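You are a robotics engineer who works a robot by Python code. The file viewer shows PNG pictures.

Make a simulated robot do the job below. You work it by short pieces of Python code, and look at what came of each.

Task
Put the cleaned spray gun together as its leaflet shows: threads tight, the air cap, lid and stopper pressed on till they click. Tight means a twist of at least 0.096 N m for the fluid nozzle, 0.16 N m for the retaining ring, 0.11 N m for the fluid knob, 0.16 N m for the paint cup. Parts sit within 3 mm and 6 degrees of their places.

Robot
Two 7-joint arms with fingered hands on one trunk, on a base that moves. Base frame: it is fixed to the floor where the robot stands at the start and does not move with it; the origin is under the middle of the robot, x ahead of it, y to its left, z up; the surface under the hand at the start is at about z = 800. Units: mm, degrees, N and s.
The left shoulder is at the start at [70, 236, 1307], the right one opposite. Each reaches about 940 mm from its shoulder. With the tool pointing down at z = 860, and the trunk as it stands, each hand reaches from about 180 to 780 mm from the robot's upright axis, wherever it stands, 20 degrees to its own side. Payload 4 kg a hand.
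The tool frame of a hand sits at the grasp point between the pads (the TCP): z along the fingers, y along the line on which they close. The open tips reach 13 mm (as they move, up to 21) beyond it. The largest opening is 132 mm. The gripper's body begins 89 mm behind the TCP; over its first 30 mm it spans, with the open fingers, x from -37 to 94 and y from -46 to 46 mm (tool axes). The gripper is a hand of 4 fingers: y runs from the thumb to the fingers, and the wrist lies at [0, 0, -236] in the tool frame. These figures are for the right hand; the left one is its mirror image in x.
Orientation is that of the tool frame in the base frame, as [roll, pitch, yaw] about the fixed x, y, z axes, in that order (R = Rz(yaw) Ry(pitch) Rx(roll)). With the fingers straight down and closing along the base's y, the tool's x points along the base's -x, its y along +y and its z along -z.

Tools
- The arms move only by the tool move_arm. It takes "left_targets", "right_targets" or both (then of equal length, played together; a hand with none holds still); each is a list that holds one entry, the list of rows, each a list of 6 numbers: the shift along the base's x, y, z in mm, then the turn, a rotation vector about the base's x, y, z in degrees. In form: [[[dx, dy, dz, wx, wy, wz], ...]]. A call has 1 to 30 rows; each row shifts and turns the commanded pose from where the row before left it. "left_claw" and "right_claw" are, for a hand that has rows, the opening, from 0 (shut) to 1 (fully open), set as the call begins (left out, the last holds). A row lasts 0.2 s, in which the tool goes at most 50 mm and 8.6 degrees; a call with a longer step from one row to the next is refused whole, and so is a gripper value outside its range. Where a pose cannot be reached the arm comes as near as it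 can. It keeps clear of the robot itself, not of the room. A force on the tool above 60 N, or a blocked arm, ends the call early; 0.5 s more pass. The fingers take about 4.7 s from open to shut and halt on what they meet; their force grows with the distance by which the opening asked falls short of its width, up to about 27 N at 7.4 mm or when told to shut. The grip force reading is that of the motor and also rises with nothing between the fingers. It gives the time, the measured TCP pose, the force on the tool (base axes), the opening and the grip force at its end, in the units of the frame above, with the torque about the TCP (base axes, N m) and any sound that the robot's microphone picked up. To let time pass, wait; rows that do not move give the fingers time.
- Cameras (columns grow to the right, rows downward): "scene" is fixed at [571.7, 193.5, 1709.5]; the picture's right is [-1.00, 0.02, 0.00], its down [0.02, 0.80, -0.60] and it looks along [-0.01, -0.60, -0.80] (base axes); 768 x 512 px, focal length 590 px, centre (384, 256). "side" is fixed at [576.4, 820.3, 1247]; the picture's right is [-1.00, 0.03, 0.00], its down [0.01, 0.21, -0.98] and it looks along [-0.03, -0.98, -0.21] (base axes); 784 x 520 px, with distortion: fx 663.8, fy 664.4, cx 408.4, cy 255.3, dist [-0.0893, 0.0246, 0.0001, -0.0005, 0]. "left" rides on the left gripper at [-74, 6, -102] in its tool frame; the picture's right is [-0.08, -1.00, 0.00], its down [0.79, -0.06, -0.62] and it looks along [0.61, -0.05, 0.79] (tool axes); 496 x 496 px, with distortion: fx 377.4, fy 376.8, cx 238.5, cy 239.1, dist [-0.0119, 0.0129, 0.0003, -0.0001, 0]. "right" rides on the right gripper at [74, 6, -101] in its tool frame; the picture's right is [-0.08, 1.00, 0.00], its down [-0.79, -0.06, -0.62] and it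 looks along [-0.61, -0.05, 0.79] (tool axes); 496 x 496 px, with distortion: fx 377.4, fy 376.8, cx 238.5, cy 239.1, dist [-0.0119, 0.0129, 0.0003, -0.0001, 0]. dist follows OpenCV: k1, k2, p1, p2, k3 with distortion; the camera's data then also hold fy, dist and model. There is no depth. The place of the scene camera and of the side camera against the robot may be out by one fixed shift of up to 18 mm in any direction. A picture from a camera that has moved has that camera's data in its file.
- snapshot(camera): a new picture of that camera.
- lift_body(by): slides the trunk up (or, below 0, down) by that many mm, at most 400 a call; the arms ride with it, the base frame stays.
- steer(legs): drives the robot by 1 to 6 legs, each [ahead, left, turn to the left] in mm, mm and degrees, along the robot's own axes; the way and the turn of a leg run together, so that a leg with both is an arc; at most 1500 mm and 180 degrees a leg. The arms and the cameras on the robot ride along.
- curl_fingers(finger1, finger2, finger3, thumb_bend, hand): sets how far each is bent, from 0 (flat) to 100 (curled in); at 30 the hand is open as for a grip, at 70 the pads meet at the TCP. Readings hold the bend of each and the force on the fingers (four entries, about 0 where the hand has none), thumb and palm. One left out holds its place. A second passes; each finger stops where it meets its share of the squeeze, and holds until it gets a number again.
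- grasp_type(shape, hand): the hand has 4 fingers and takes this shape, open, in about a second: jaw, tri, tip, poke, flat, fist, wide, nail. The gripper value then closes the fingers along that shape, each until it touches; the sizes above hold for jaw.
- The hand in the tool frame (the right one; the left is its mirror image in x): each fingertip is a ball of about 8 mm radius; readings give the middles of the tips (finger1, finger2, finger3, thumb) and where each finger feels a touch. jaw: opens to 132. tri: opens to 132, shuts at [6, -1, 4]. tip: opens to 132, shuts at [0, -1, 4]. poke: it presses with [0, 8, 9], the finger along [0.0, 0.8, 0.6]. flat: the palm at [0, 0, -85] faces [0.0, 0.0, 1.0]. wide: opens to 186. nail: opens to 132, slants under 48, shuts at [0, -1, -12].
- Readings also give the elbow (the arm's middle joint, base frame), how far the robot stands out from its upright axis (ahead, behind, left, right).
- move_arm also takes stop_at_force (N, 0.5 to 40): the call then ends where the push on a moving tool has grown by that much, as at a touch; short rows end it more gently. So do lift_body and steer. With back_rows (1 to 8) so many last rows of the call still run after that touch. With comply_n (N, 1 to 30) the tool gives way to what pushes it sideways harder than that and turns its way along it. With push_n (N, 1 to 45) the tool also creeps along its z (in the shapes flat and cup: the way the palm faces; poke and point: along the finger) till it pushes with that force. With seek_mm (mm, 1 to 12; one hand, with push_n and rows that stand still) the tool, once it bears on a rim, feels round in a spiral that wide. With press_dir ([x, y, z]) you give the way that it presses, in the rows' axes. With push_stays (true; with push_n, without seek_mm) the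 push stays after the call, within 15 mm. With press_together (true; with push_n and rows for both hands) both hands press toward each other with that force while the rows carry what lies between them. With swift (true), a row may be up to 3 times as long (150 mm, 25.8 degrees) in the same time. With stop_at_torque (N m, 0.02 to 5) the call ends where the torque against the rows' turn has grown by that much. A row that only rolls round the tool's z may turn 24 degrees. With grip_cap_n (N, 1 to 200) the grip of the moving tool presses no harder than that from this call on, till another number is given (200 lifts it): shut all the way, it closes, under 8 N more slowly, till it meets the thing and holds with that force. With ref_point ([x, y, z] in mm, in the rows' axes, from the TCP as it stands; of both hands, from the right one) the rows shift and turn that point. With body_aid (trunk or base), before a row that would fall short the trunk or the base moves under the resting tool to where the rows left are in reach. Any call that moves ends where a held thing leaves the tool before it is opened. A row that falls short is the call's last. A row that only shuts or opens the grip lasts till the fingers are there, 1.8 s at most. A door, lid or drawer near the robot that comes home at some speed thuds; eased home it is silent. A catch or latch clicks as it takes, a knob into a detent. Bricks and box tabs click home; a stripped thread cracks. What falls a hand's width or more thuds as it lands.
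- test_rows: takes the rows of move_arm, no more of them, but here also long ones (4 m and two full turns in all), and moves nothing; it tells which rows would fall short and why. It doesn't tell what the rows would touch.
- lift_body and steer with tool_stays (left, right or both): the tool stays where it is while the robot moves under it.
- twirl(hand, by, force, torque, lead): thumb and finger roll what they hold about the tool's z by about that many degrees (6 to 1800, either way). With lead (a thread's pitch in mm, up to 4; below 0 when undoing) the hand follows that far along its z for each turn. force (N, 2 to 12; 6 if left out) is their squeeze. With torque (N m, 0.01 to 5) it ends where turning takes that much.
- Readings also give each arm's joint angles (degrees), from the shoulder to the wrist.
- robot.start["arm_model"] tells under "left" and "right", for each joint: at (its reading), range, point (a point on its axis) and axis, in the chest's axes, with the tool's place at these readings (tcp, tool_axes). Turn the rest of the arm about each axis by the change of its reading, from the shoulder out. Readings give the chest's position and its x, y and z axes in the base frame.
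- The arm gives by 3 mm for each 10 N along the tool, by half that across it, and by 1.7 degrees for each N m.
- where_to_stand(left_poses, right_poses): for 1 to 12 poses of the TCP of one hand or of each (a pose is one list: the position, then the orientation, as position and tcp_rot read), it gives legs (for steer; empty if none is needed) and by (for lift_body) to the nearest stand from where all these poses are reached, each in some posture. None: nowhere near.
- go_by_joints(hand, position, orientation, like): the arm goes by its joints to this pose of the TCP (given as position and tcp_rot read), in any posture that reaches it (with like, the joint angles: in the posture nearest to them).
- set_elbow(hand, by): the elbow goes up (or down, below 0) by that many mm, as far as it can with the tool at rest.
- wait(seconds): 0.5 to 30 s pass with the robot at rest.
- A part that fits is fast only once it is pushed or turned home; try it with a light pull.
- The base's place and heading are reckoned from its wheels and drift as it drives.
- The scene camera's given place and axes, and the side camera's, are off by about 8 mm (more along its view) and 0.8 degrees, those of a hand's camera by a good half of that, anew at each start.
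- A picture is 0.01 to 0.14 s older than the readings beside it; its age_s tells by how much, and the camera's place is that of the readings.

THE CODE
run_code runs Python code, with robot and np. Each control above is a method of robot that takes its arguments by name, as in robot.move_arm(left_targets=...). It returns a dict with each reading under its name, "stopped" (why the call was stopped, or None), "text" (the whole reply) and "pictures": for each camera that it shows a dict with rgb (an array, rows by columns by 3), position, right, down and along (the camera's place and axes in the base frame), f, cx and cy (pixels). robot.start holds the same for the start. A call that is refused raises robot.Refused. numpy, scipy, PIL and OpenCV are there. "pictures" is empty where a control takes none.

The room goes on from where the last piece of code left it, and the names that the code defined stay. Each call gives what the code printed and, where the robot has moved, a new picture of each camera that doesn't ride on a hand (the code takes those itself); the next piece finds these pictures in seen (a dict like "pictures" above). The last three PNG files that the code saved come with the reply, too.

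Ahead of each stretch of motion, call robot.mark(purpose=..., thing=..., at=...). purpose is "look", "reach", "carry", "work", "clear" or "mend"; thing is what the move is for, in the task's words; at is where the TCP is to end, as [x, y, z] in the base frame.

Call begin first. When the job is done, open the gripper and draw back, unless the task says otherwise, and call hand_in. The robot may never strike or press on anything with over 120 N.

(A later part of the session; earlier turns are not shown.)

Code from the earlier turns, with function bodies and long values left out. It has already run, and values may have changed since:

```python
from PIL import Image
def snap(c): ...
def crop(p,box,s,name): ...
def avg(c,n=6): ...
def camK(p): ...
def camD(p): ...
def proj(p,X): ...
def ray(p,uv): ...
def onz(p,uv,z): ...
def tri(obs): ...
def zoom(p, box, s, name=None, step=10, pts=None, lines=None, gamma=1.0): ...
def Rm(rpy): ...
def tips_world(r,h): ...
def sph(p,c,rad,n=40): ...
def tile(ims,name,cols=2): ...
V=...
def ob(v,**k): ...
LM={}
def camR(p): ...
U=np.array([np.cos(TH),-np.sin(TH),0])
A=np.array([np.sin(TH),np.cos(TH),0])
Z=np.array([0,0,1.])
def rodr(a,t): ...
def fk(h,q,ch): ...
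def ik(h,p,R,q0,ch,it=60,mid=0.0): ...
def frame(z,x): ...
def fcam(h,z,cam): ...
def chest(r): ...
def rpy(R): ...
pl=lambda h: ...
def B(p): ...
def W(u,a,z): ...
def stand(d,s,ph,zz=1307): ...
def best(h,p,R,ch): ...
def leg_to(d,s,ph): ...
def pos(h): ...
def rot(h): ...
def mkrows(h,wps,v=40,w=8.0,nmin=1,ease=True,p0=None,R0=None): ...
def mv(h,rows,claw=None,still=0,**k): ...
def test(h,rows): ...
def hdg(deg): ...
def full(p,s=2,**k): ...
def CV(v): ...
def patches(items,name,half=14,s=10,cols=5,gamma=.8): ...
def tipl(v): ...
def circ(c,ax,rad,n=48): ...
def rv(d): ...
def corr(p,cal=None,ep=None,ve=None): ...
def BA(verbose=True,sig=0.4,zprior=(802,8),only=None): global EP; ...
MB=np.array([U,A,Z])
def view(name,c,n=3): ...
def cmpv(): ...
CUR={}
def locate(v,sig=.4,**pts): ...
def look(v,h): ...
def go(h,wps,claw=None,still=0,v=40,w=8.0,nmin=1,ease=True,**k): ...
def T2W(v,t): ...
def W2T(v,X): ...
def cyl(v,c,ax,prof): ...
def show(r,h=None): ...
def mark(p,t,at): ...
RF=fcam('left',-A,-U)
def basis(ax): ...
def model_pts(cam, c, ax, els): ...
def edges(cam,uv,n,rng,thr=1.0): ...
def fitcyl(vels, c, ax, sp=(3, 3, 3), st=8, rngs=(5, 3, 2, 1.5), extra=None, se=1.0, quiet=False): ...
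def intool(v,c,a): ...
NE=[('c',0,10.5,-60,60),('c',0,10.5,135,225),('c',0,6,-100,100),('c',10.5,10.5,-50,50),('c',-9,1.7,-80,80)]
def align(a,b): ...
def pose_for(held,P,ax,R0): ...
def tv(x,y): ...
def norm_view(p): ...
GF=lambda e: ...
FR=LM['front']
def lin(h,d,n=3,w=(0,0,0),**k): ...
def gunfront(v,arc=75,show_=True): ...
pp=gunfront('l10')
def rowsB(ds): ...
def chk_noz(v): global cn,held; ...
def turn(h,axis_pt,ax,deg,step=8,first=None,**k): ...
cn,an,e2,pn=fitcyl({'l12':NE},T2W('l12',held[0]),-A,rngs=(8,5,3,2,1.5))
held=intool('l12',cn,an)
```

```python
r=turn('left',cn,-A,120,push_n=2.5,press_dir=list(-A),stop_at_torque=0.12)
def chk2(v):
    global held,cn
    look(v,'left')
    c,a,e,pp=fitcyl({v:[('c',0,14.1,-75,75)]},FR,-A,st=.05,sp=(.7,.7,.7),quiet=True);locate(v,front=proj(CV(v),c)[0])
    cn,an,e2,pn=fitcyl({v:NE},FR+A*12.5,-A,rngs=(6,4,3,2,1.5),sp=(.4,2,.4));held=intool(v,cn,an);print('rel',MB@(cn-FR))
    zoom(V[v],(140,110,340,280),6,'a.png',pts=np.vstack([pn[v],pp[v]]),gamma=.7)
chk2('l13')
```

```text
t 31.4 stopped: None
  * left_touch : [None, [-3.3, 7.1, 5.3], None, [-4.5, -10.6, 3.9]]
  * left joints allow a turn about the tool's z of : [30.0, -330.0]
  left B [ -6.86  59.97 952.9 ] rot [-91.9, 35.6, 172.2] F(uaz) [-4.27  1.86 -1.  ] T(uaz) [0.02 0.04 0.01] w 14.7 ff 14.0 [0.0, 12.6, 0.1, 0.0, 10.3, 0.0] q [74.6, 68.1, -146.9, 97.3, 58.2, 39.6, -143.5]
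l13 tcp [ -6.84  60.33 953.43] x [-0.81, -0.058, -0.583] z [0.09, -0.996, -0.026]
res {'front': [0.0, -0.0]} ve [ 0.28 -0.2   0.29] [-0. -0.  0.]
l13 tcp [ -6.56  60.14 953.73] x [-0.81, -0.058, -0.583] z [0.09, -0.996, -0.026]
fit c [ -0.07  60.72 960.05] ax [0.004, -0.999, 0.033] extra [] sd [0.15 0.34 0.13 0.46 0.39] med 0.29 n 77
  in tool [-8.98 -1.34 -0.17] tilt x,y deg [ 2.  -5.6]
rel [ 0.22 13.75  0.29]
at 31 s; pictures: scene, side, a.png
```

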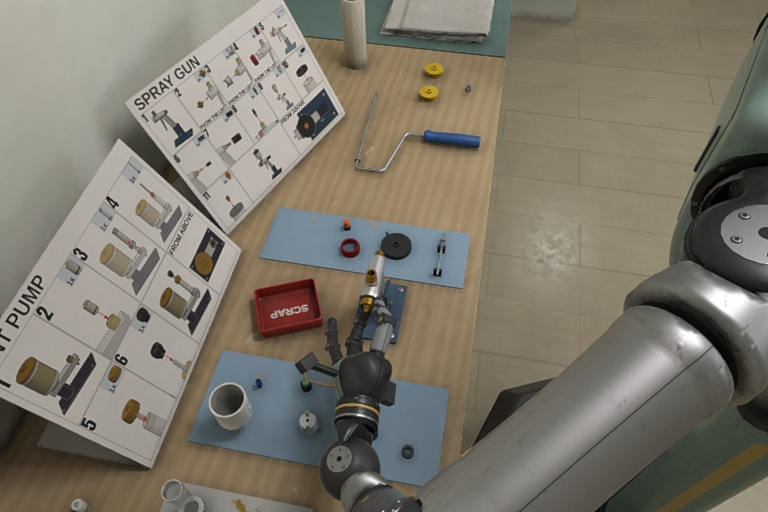

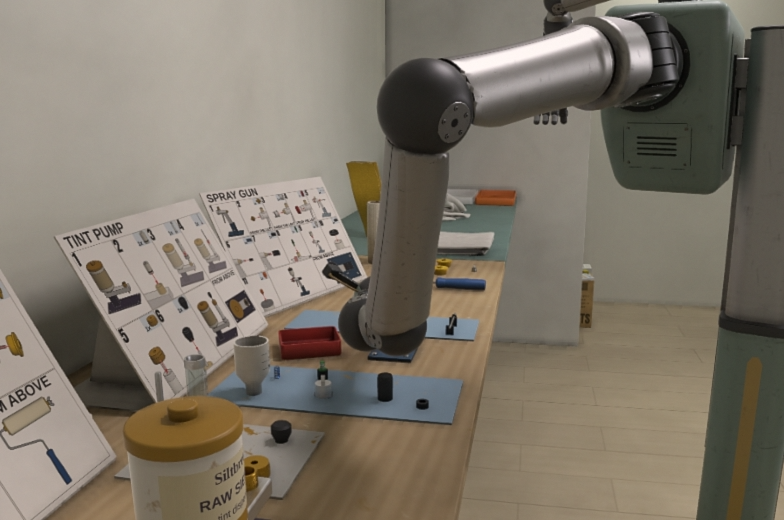

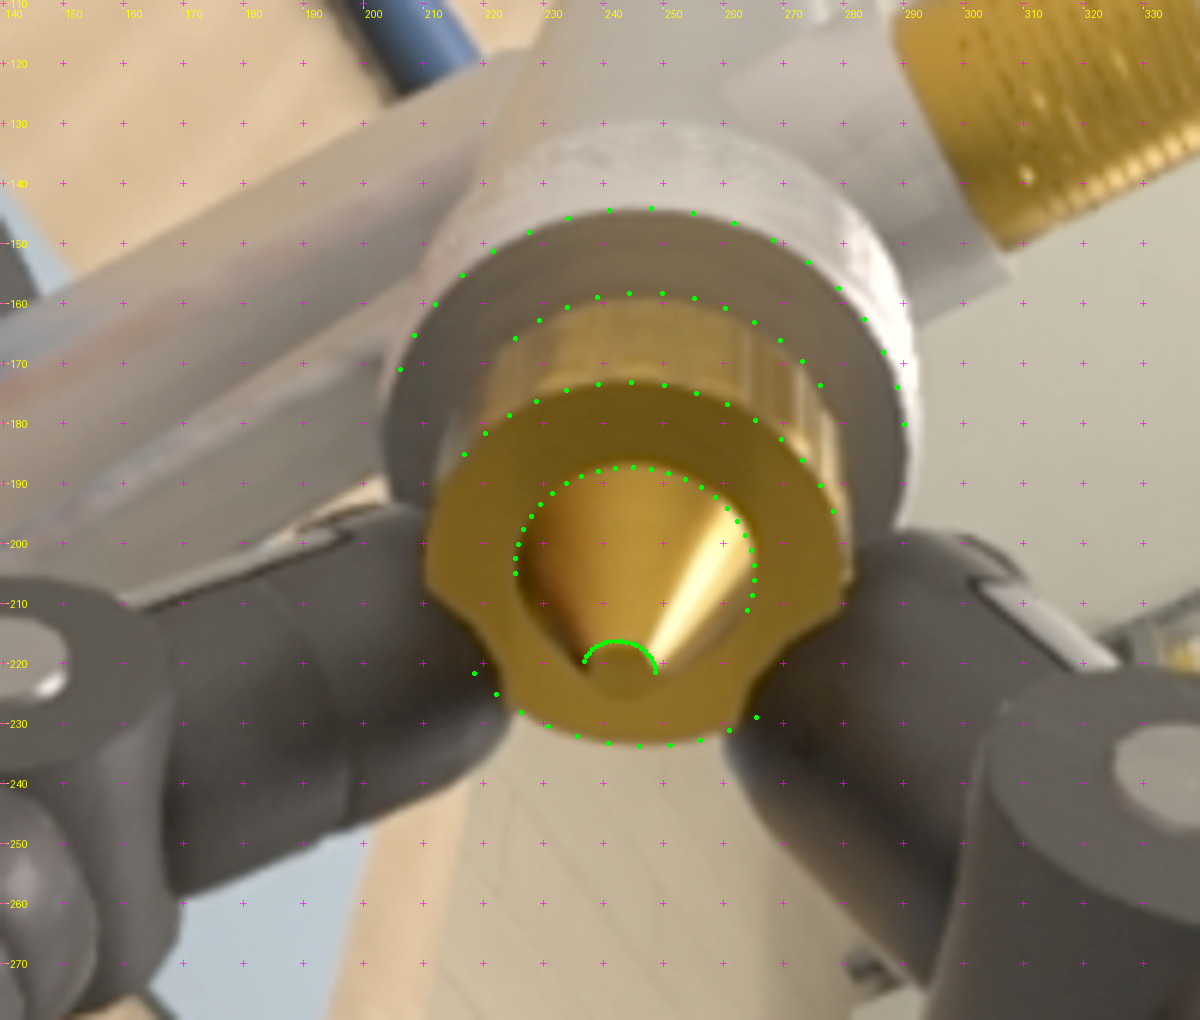

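```python
r=lin('left',(1,1.6,.7),2,still=2,stop_at_force=6)
chk2('l14')
```

```text
t 32.5 stopped: None
  * left_mean force : [-5.33, 0.02, -4.19]
  * left_touch : [None, [-3.1, 6.5, 4.8], None, [-4.1, -9.9, 2.8]]
  * left joints allow a turn about the tool's z of : [30.0, -330.0]
  left B [ -7.18  60.01 954.  ] rot [-91.8, 35.7, 172.0] F(uaz) [-5.31 -1.01 -4.2 ] T(uaz) [0.02 0.   0.  ] w 14.3 ff 13.7 [0.0, 11.5, 0.1, 0.0, 10.2, 0.0] q [72.9, 69.4, -143.7, 97.7, 55.7, 40.7, -144.6]
   meanF(uaz) [-5.22 -1.07 -4.19]
l14 tcp [ -7.    59.49 953.32] x [-0.81, -0.055, -0.584] z [0.086, -0.996, -0.026]
res {'front': [0.0, 0.0]} ve [-0.39  0.11  0.13] [-0. -0. -0.]
l14 tcp [ -7.39  59.61 953.46] x [-0.81, -0.055, -0.584] z [0.086, -0.996, -0.026]
fit c [ -0.41  59.76 959.76] ax [-0.008, -1.0, 0.03] extra [] sd [0.15 0.39 0.14 0.41 0.48] med 0.35 n 77
  in tool [-9.34 -1.06  0.28] tilt x,y deg [ 2.52 -5.7 ]
rel [-0.12 12.79 -0.01]
at 32 s; pictures: scene, side, a.png
```

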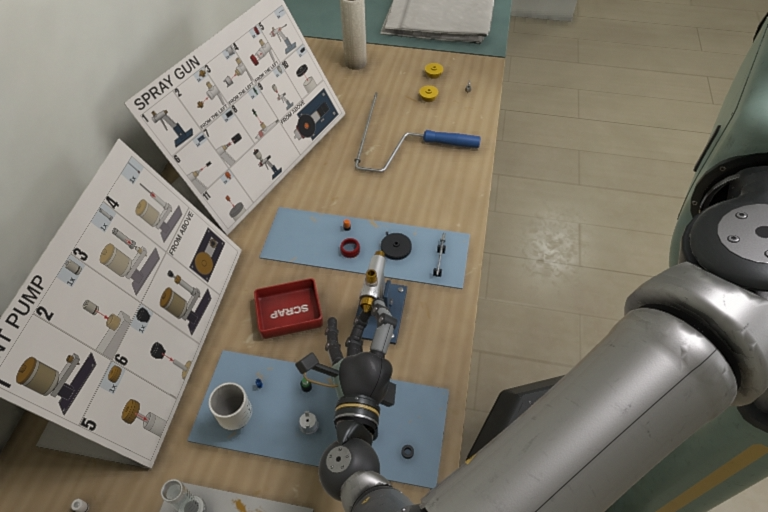

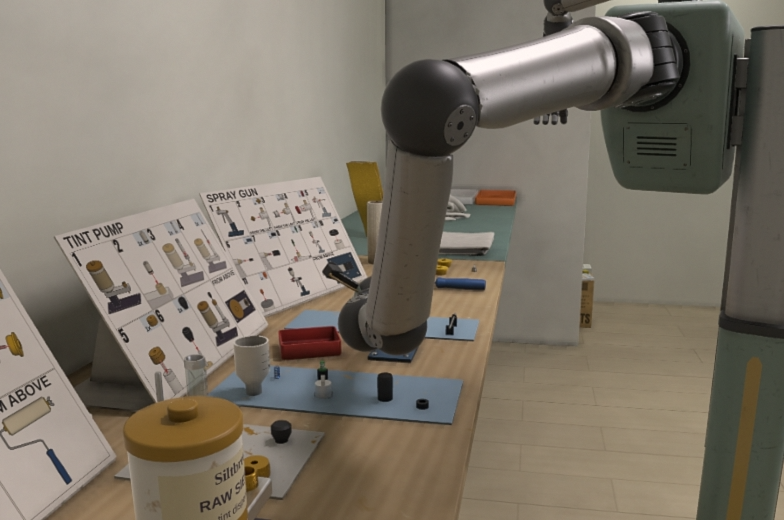

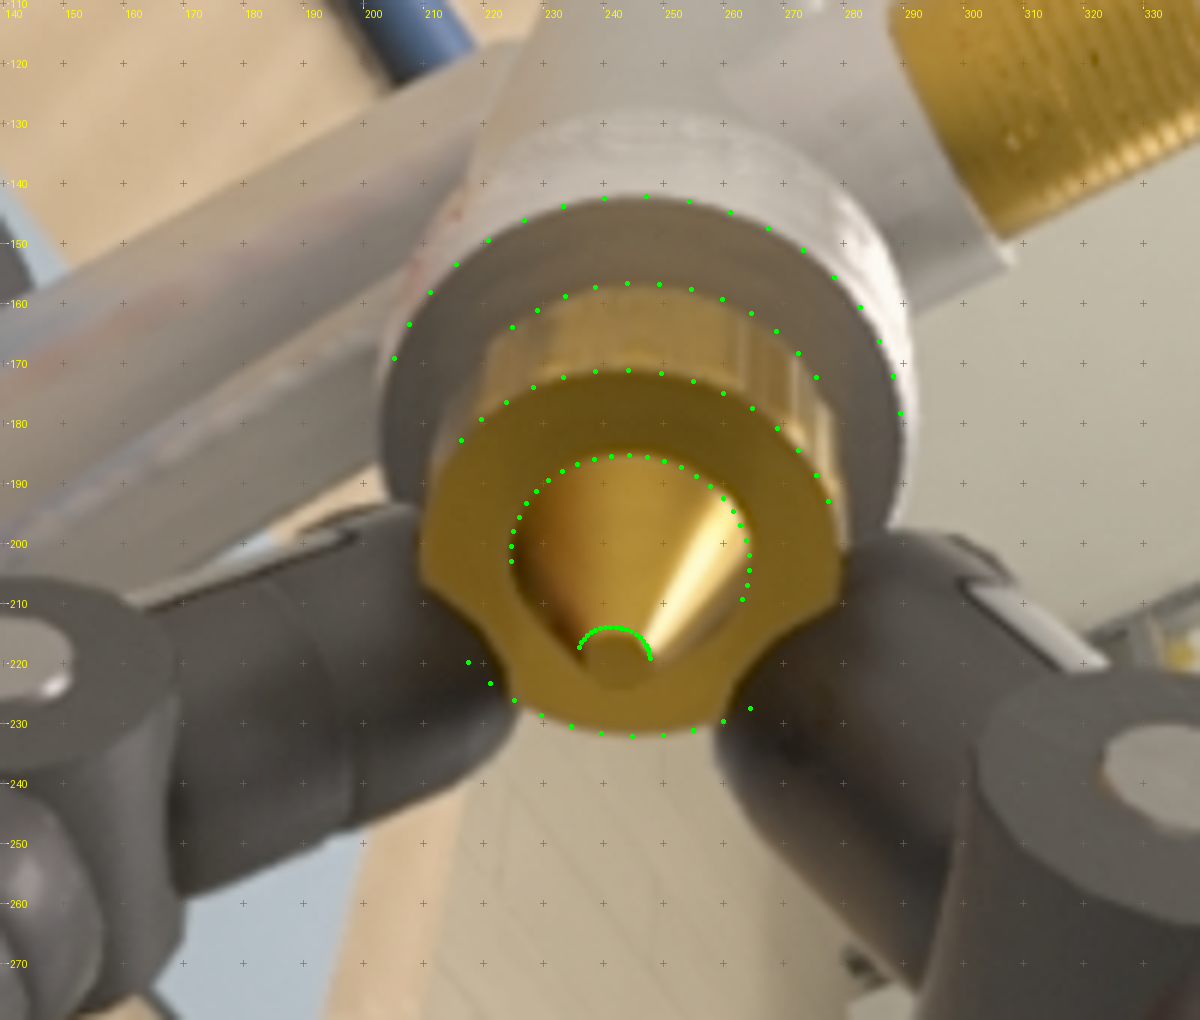

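```python
def roll(R,ax,deg): return rodr(np.array(ax,float),np.radians(deg))@R
def rollrows(ax,deg,step=22):
    n=int(np.ceil(abs(deg)/step))+1; w=np.ones(n); w[0]=w[-1]=.5; w/=w.sum(); return [[0,0,0]+list(np.array(ax)*deg*x) for x in w]
p0,R0=CUR.pop('left')
rows=[[0]*6]+mkrows('left',[(FR+A*12.5,roll(RF,-A,200))],v=5,w=6,ease=False,p0=p0,R0=R0)+rollrows(-A,-200)
r=mv('left',rows,claw=31/132)
chk2('l15')
```

```text
t 38.2 stopped: None
  * left joints allow a turn about the tool's z of : [250.0, -120.0]
  left B [  1.6   61.03 961.3 ] rot [90.0, 0.0, -12.2] F(uaz) [ 0.56 -0.7   0.4 ] T(uaz) [0.04 0.01 0.  ] w 30.4 ff 0.1 [0.0, 0.0, 0.1, 0.0, 0.0, 0.0] q [38.5, 75.0, -91.9, 95.7, 28.4, 53.9, 61.9]
l15 tcp [  2.16  60.92 961.42] x [1.0, -0.006, 0.0] z [-0.006, -1.0, 0.001]
res {'front': [-0.0, 0.1]} ve [0.45 0.26 0.07] [-0. -0.  0.]
l15 tcp [  2.61  61.17 961.49] x [1.0, -0.006, 0.0] z [-0.006, -1.0, 0.001]
fit c [ -0.29  59.43 959.84] ax [0.001, -1.0, -0.012] extra [] sd [0.17 0.27 0.04 0.35 0.41] med 0.17 n 72
  in tool [-2.89 -1.65  1.76] tilt x,y deg [ 0.4  -0.72]
rel [-0.   12.46  0.08]
at 38 s; pictures: scene, side, a.png
```

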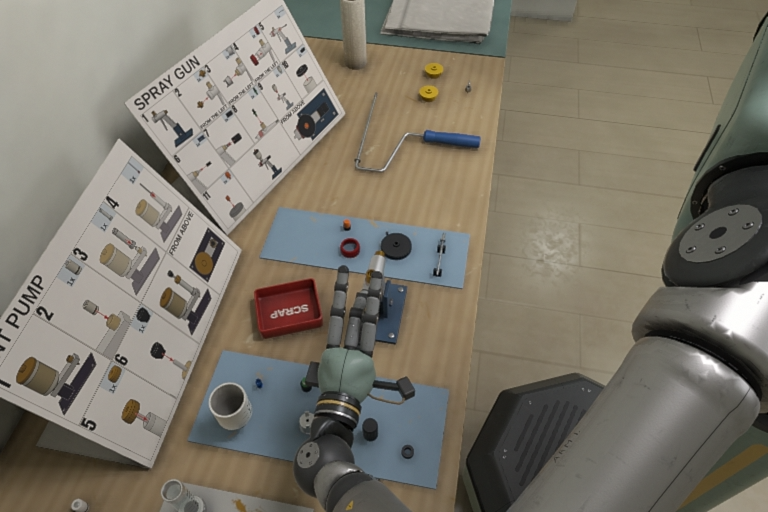

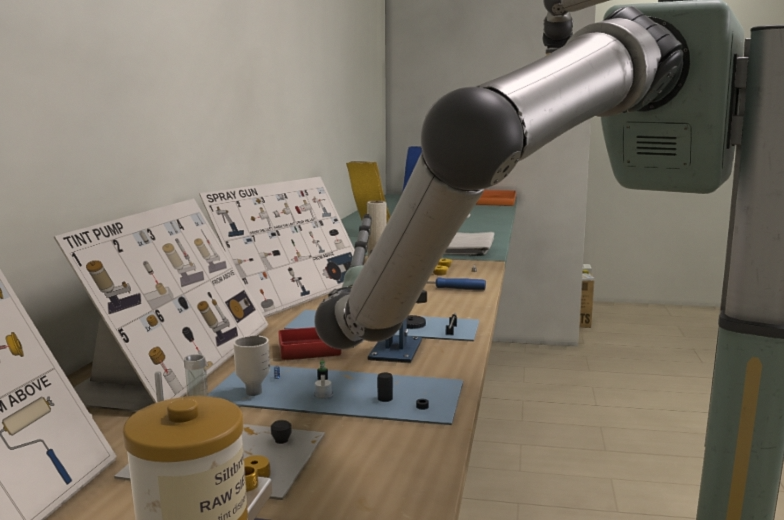

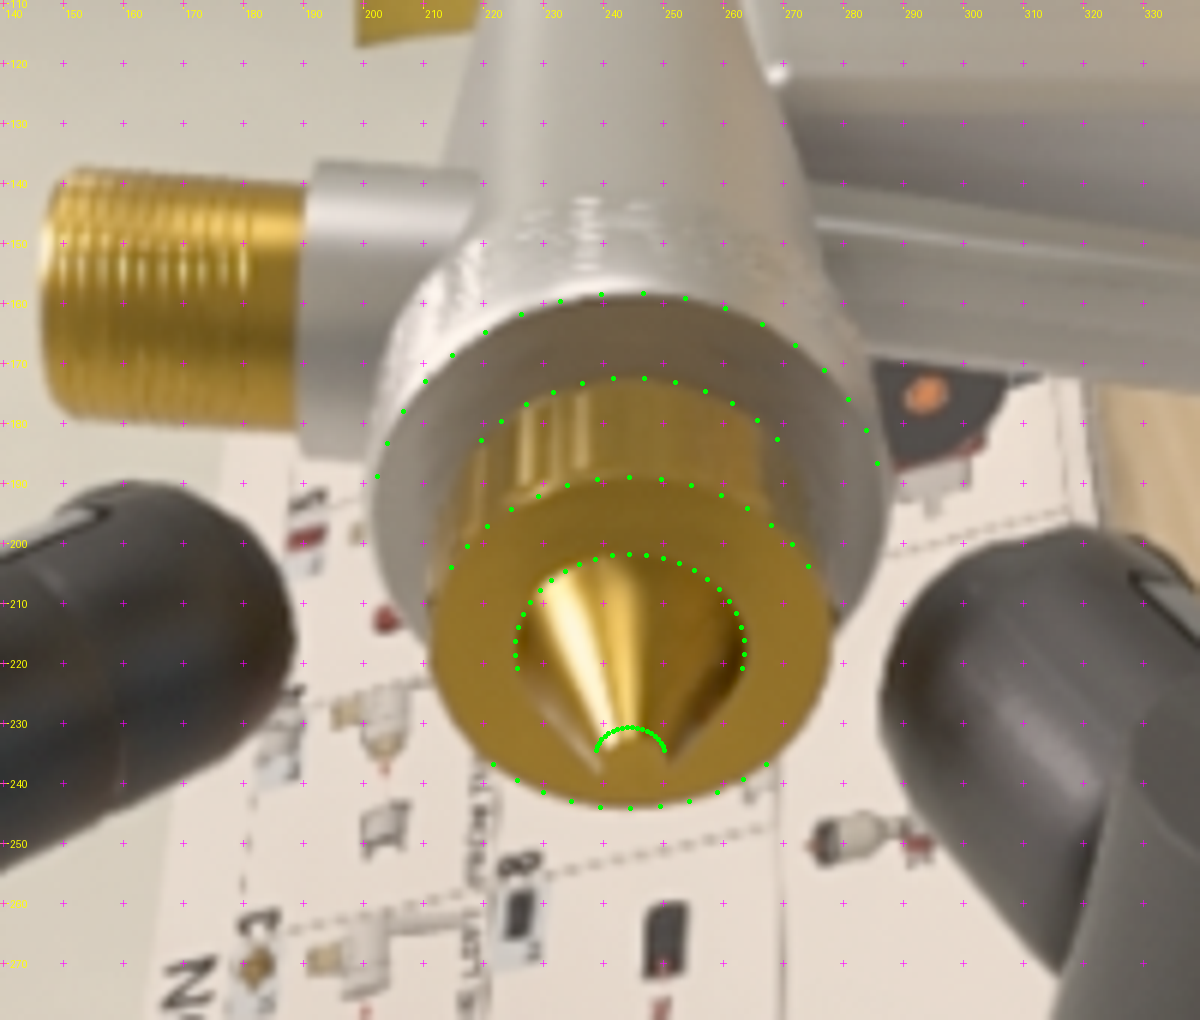

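```python
r=lin('left',(-2.7,-2.0,-1.7),2,claw=26/132)
chk2('l16')
if abs(held[0][0])<1.3 and abs(held[0][1])<1.5:
    CUR.clear()
    r=show(robot.twirl(hand='left',by=900,force=9,torque=0.15,lead=1.0),'left')
    chk2('l17')
```

```text
t 39.1 stopped: None
  * left joints allow a turn about the tool's z of : [250.0, -120.0]
  left B [  0.12  58.37 959.2 ] rot [89.9, -0.2, -12.0] F(uaz) [-0.04 -0.31  0.3 ] T(uaz) [-0.    0.01 -0.01] w 26.9 ff 0.1 [0.1, 0.1, 0.0, 0.1, 0.0, 0.0] q [38.3, 74.8, -92.2, 96.0, 28.4, 53.5, 61.1]
l16 tcp [  0.15  58.48 960.18] x [1.0, -0.004, 0.004] z [-0.004, -1.0, 0.001]
res {'front': [0.0, -0.0]} ve [-0.04 -0.01 -0.32] [ 0. -0. -0.]
l16 tcp [  0.11  58.47 959.86] x [1.0, -0.004, 0.004] z [-0.004, -1.0, 0.001]
fit c [ -0.02  59.39 959.83] ax [0.005, -1.0, -0.018] extra [] sd [0.2  0.28 0.04 0.34 0.35] med 0.17 n 70
  in tool [-0.14 -0.02 -0.92] tilt x,y deg [ 0.51 -1.1 ]
rel [ 0.27 12.42  0.06]
t 72.8 stopped: the twist at the wrist rose to the torque asked for
  * left_mean force : [0.2, 0.37, -0.23]
  * fingers rolled : 337.0
  * strokes : 5
  left B [ -2.36  58.46 960.6 ] rot [-91.5, -10.6, 167.3] F(uaz) [ 0.57 -0.29 -0.6 ] T(uaz) [0.01 0.04 0.  ] w 26.1 ff 0.1 [0.0, 0.0, 0.0, 0.1, 0.0, 0.1] q [39.7, 75.9, -92.5, 97.2, 25.0, 53.0, -109.9]
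   meanF(uaz) [ 0.12  0.4  -0.23]
l17 tcp [ -2.32  58.65 960.18] x [-0.983, 0.014, 0.184] z [-0.019, -0.999, -0.026]
res {'front': [-0.0, -0.1]} ve [ 0.42 -0.29 -0.15] [0. 0. 0.]
l17 tcp [ -1.91  58.36 960.03] x [-0.983, 0.014, 0.184] z [-0.019, -0.999, -0.026]
fit c [  0.51  59.79 959.67] ax [0.027, -0.999, 0.016] extra [] sd [0.28 0.37 0.07 0.38 0.52] med 0.35 n 79
  in tool [-2.43 -0.05 -1.47] tilt x,y deg [-2.16 -2.84]
rel [ 0.8  12.82 -0.1 ]
at 73 s; pictures: scene, side, a.png
```

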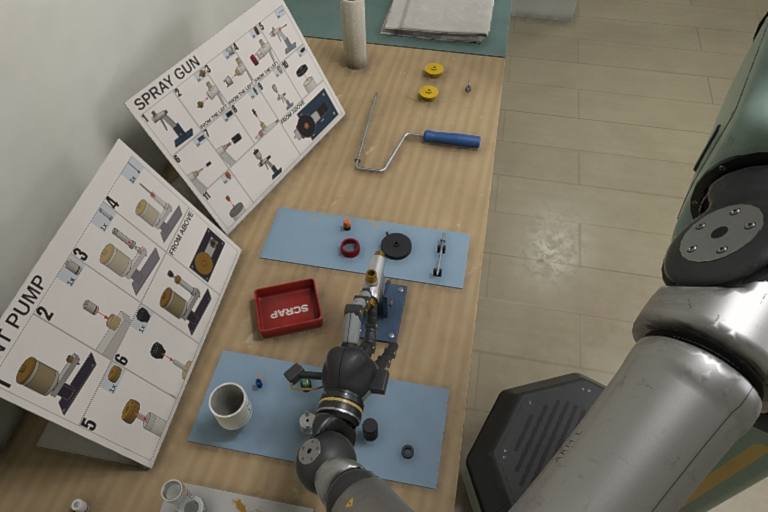

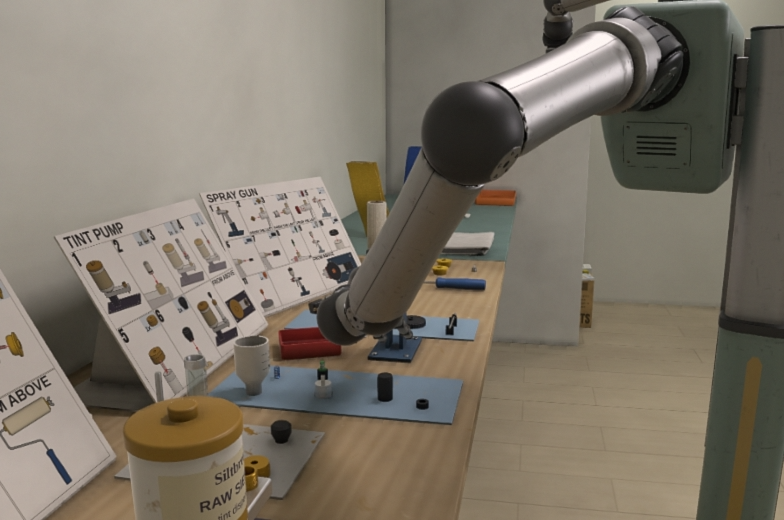

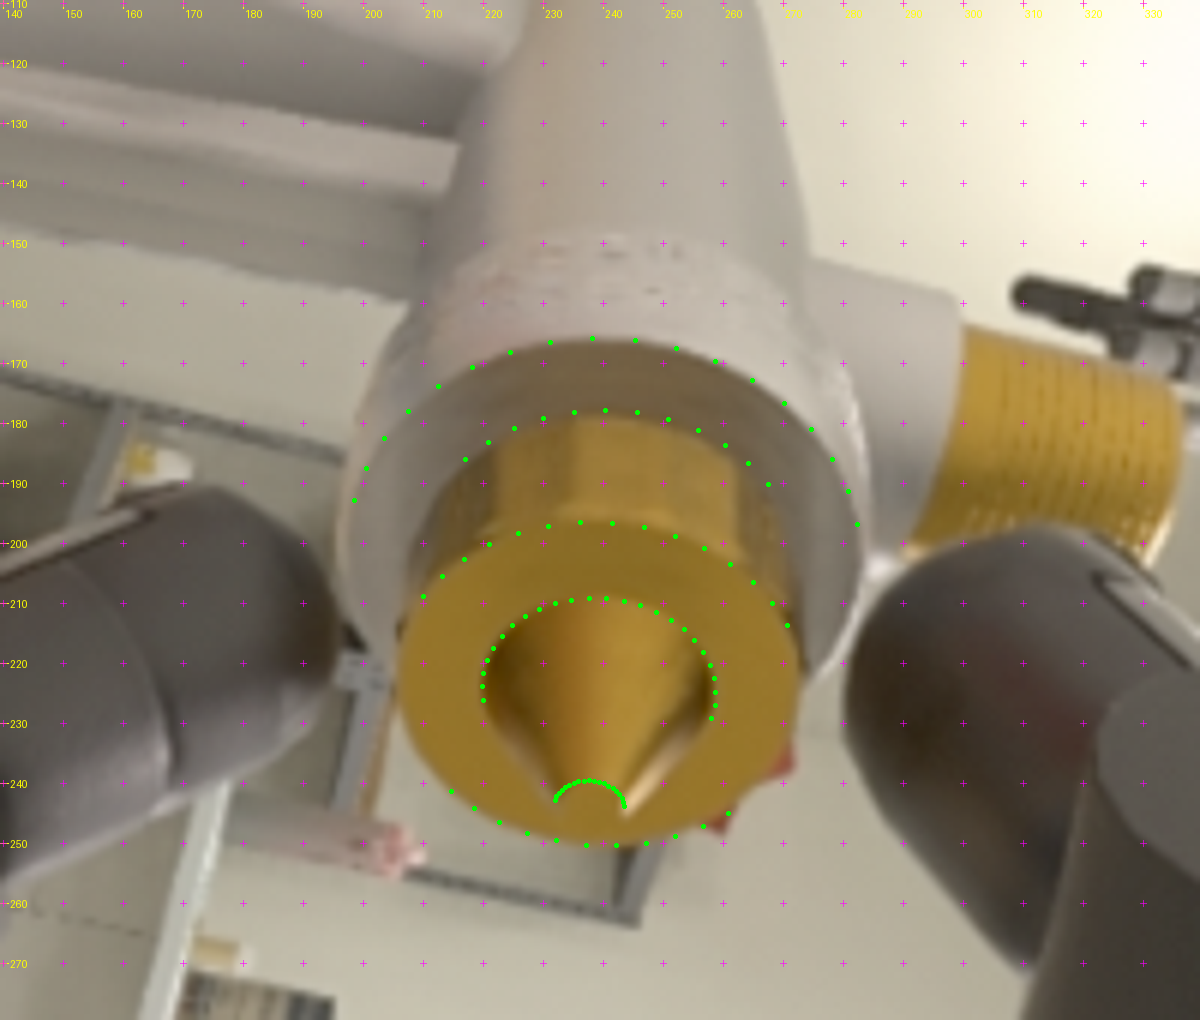

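```python
NJ=lambda e:[('c',0,14.1,-75,75),('c',-e[0],10.5,-60,60),('c',-e[0],10.5,150,210),('c',-e[0],6,-100,100),('c',-e[0]+10.5,10.5,-50,50),('c',-e[0]-9,1.7,-80,80)]
for v in ['l11','l12','l13','l15','l16','l17']:
    c,a,e,pp=fitcyl({v:NJ},FR,-A,st=.05,sp=(.7,.7,.7),extra=[12.5],se=3)
ct=LM['cap_top']
CP=[(0,13),(18,13),(18,15),(20,15)]
tile([zoom(V['l4'],(175,340,235,410),10,lines=cyl('l4',ct,-Z,CP),step=5),zoom(V['l3'],(230,252,277,302),13,lines=cyl('l3',ct,-Z,CP),step=5),zoom(V['sc0'],(292,405,324,437),19,step=5),zoom(V['sd0'],(308,370,340,402),19,step=5)],'a.png')
tile([zoom(V[v],tuple(np.r_[proj(CV(v),ct)[0]-[30,40],proj(CV(v),ct)[0]+[30,25]]),10,step=5) for v in ('l5','l8')],'b.png')
im=Image.fromarray(V['l16']['rgb']).crop((150,200,290,330)).rotate(-90,expand=True);im=im.resize((im.width*6,im.height*6),Image.LANCZOS)
im2=Image.fromarray(V['l2']['rgb']).crop((130,330,400,496)).rotate(180);im2=im2.resize((im2.width*4,im2.height*4),Image.LANCZOS);tile([im,im2],'c.png',1)
```

```text
fit c [ -0.98  47.5  960.05] ax [0.0, -1.0, -0.0] extra [13.94] sd [0.15 0.43 0.03 0.05 0.05 0.19] med 0.22 n 78
fit c [ -0.52  47.1  960.58] ax [0.0, -1.0, -0.0] extra [13.82] sd [0.03 0.44 0.16 0.05 0.05 0.17] med 0.27 n 94
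fit c [ -0.3   46.64 959.81] ax [0.0, -1.0, 0.0] extra [13.37] sd [0.11 0.38 0.08 0.05 0.05 0.18] med 0.21 n 90
fit c [ -0.48  46.5  959.86] ax [-0.0, -1.0, -0.0] extra [13.29] sd [0.18 0.41 0.04 0.05 0.06 0.17] med 0.27 n 84
fit c [ -0.31  46.61 959.86] ax [0.0, -1.0, -0.0] extra [13.19] sd [0.18 0.38 0.04 0.05 0.05 0.15] med 0.22 n 84
fit c [ -0.21  46.62 959.8 ] ax [0.0, -1.0, -0.0] extra [12.16] sd [0.23 0.47 0.06 0.05 0.05 0.16] med 0.27 n 93
at 73 s; pictures: a.png, b.png, c.png
```

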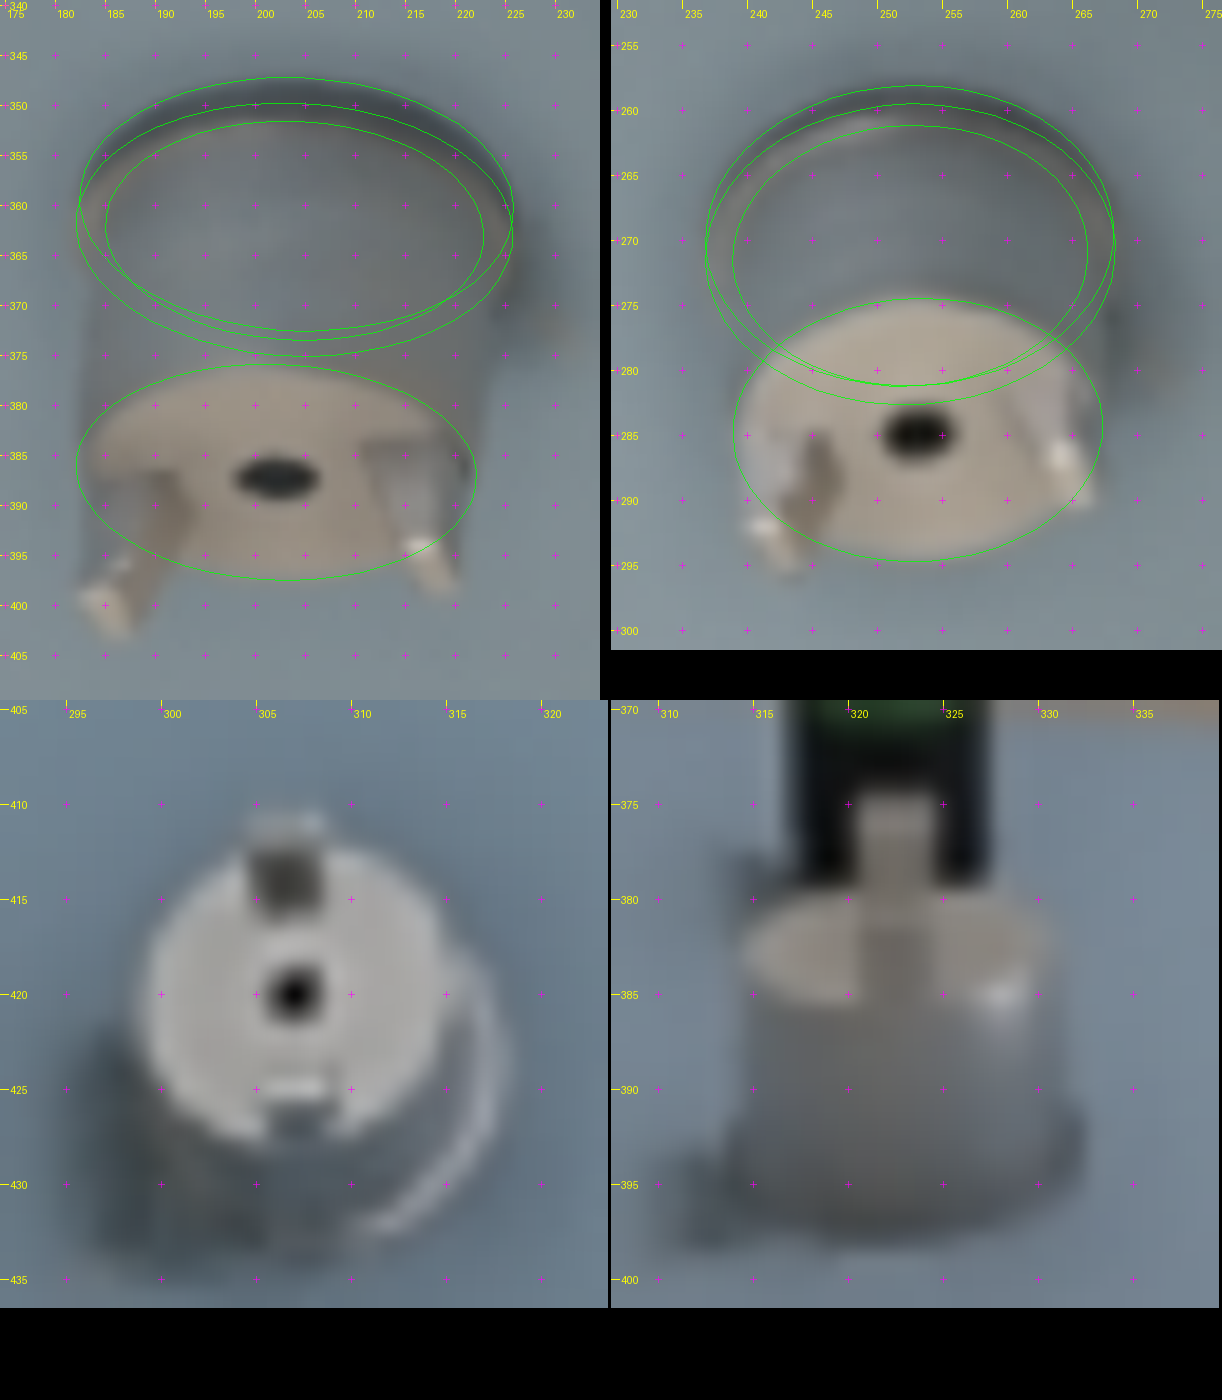

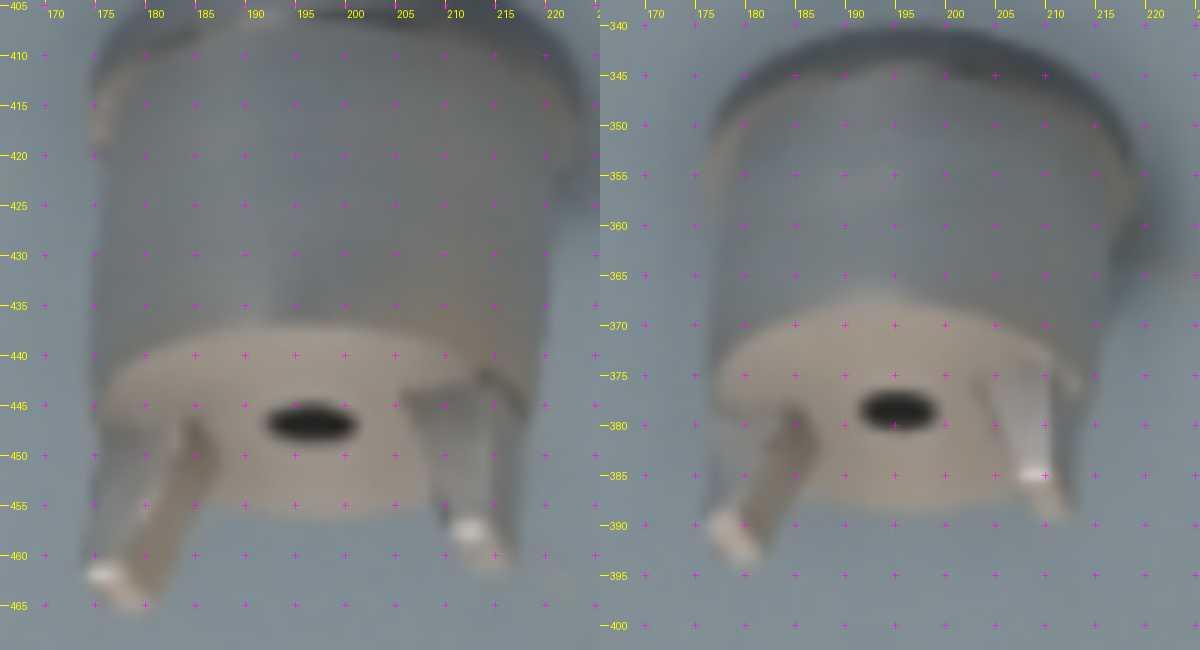

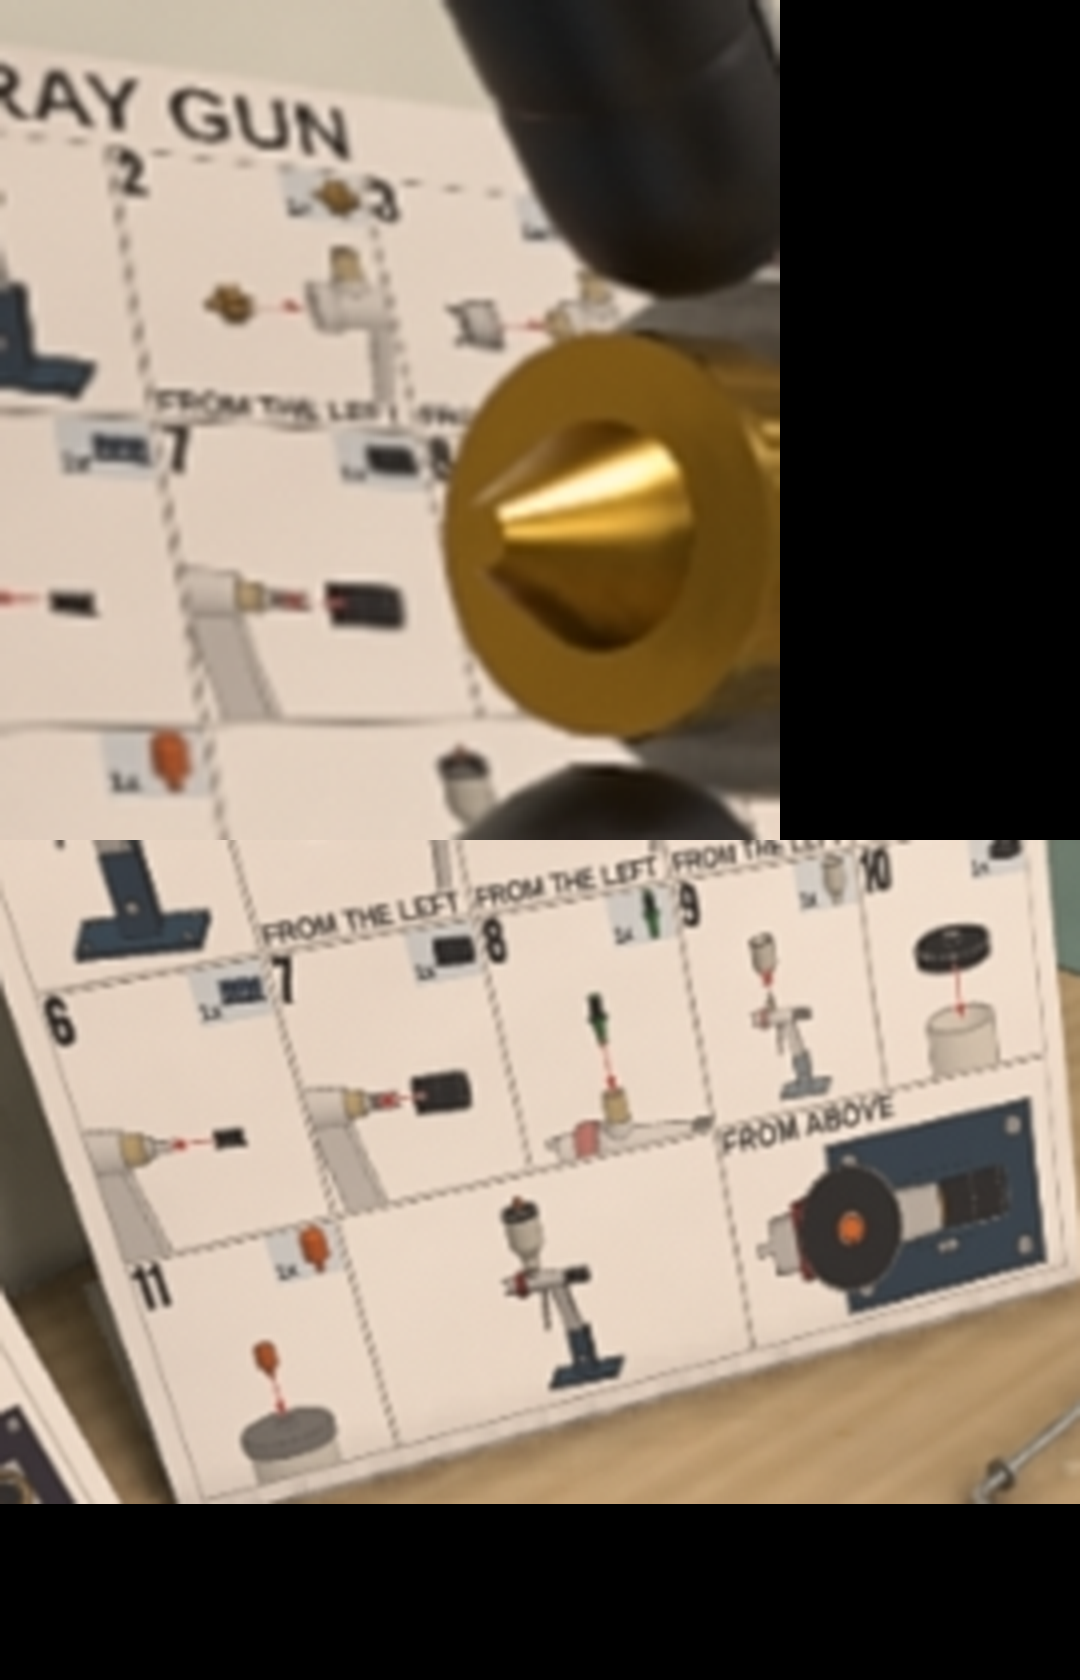

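```python
r=lin('left',(1.6,-.3,-.2),1,claw=0,still=3,grip_cap_n=18)
zt=rot('left')[:,2]
r=mv('left',[[0,0,0]+list(zt*1.5)]*20,stop_at_torque=0.14)
```

```text
t 74.0 stopped: None
  * left_mean force : [-0.49, 1.45, 0.02]
  * left_touch : [None, [0.2, 11.2, 9.0], None, [0.0, -10.7, 4.0]]
  * left joints allow a turn about the tool's z of : [70.0, -330.0]
  left B [ -0.81  58.89 958.  ] rot [-91.6, -10.6, 167.3] F(uaz) [-0.92  1.44 -0.2 ] T(uaz) [ 0.06 -0.01 -0.02] w 14.5 ff 10.5 [0.0, 10.0, 0.1, 0.0, 8.7, 0.0] q [39.8, 75.7, -92.4, 96.8, 24.8, 53.2, -109.7]
   meanF(uaz) [-0.78  1.32  0.02]
t 80.0 stopped: None
  * left_touch : [None, [-1.6, 12.3, 11.6], None, [0.1, -10.7, 4.2]]
  * left joints allow a turn about the tool's z of : [40.0, -360.0]
  left B [ -1.14  59.02 957.8 ] rot [-92.2, 19.2, 166.4] F(uaz) [-0.54  1.11 -0.1 ] T(uaz) [0.16 0.17 0.02] w 14.4 ff 18.4 [0.2, 22.4, 0.0, 0.0, 16.7, 0.0] q [42.7, 75.9, -95.8, 97.1, 25.4, 52.7, -139.2]
at 80 s; pictures: scene, side
```

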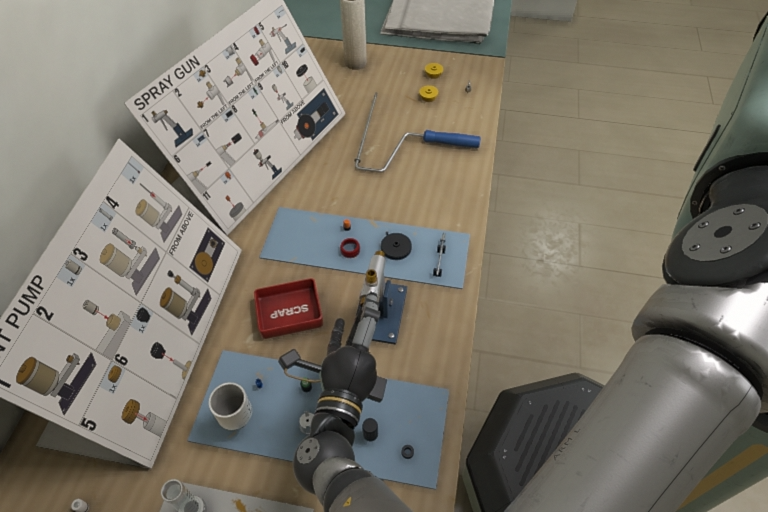

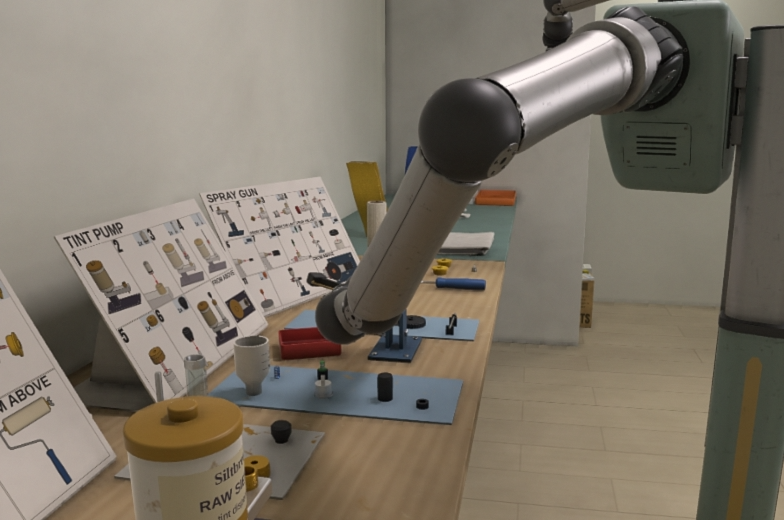

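```python
print(r['left_fingertips'])
def chk3(v):
    look(v,'left')
    c,a,e,pp=fitcyl({v:NJ},FR,-A,st=.05,sp=(.7,.7,.7),extra=[12.2],se=2,rngs=(6,4,3,2,1.5));print('face in tool',W2T(v,c),'tcp-face',MB@(CV(v)['tcp']-c))
    zoom(V[v],(140,130,340,280),6,'a.png',pts=pp[v],gamma=.6)
chk3('l18')
```

```text
[[-23.1, 77.8, 3.2], [1.2, 14.4, 4.3], [22.7, 89.1, -1.0], [-0.1, -17.7, 3.6]]
l18 tcp [ -2.03  58.7  959.08] x [-0.944, 0.029, -0.329] z [-0.018, -0.999, -0.036]
fit c [ -2.23  45.47 959.48] ax [-0.0, -1.0, -0.0] extra [12.12] sd [0.21 0.42 0.07 0.05 0.05 0.15] med 0.21 n 84
face in tool [-0.33 -0.81 13.21] tcp-face [ 0.2  13.23 -0.4 ]
at 80 s; pictures: a.png
```

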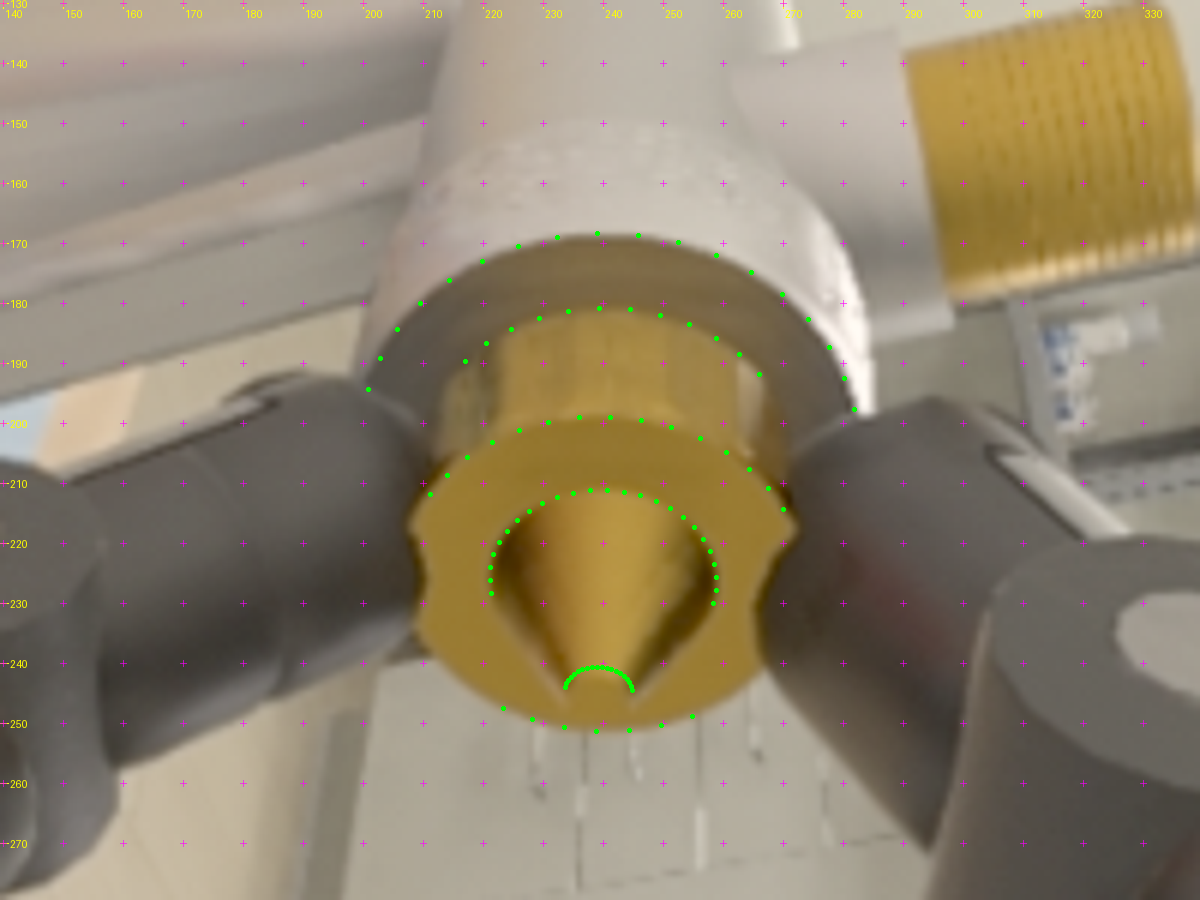

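```python
mark('mend','fluid nozzle',FR+A*14.8)
p0,R0=CUR.pop('left');p0=FR+MB.T@np.array([-.3,12.3,-.4])
rows=[[0]*6]+mkrows('left',[(FR+A*14.8,roll(RF,-A,192))],v=5,w=5,ease=False,p0=p0,R0=R0)+rollrows(-A,-192)
r=mv('left',rows,claw=28/132)
chk3('l19')
```

```text
t 83.9 stopped: None
  * left joints allow a turn about the tool's z of : [240.0, -160.0]
  left B [ -1.15  61.98 961.1 ] rot [90.5, 0.2, -12.1] F(uaz) [-0.02  0.1  -0.5 ] T(uaz) [-0.02  0.02  0.01] w 27.4 ff 0.0 [0.0, 0.0, 0.0, 0.0, 0.0, 0.0] q [18.2, 74.9, -65.5, 97.2, 14.2, 54.6, 54.1]
l19 tcp [ -0.05  61.69 960.82] x [1.0, -0.005, -0.003] z [-0.005, -1.0, -0.009]
fit c [  0.09  46.67 960.35] ax [-0.0, -1.0, -0.0] extra [12.07] sd [0.2  0.41 0.04 0.05 0.05 0.16] med 0.23 n 84
face in tool [ 0.22 -0.33 15.02] tcp-face [-0.14 15.02  0.47]
at 84 s; pictures: scene, side, a.png
```

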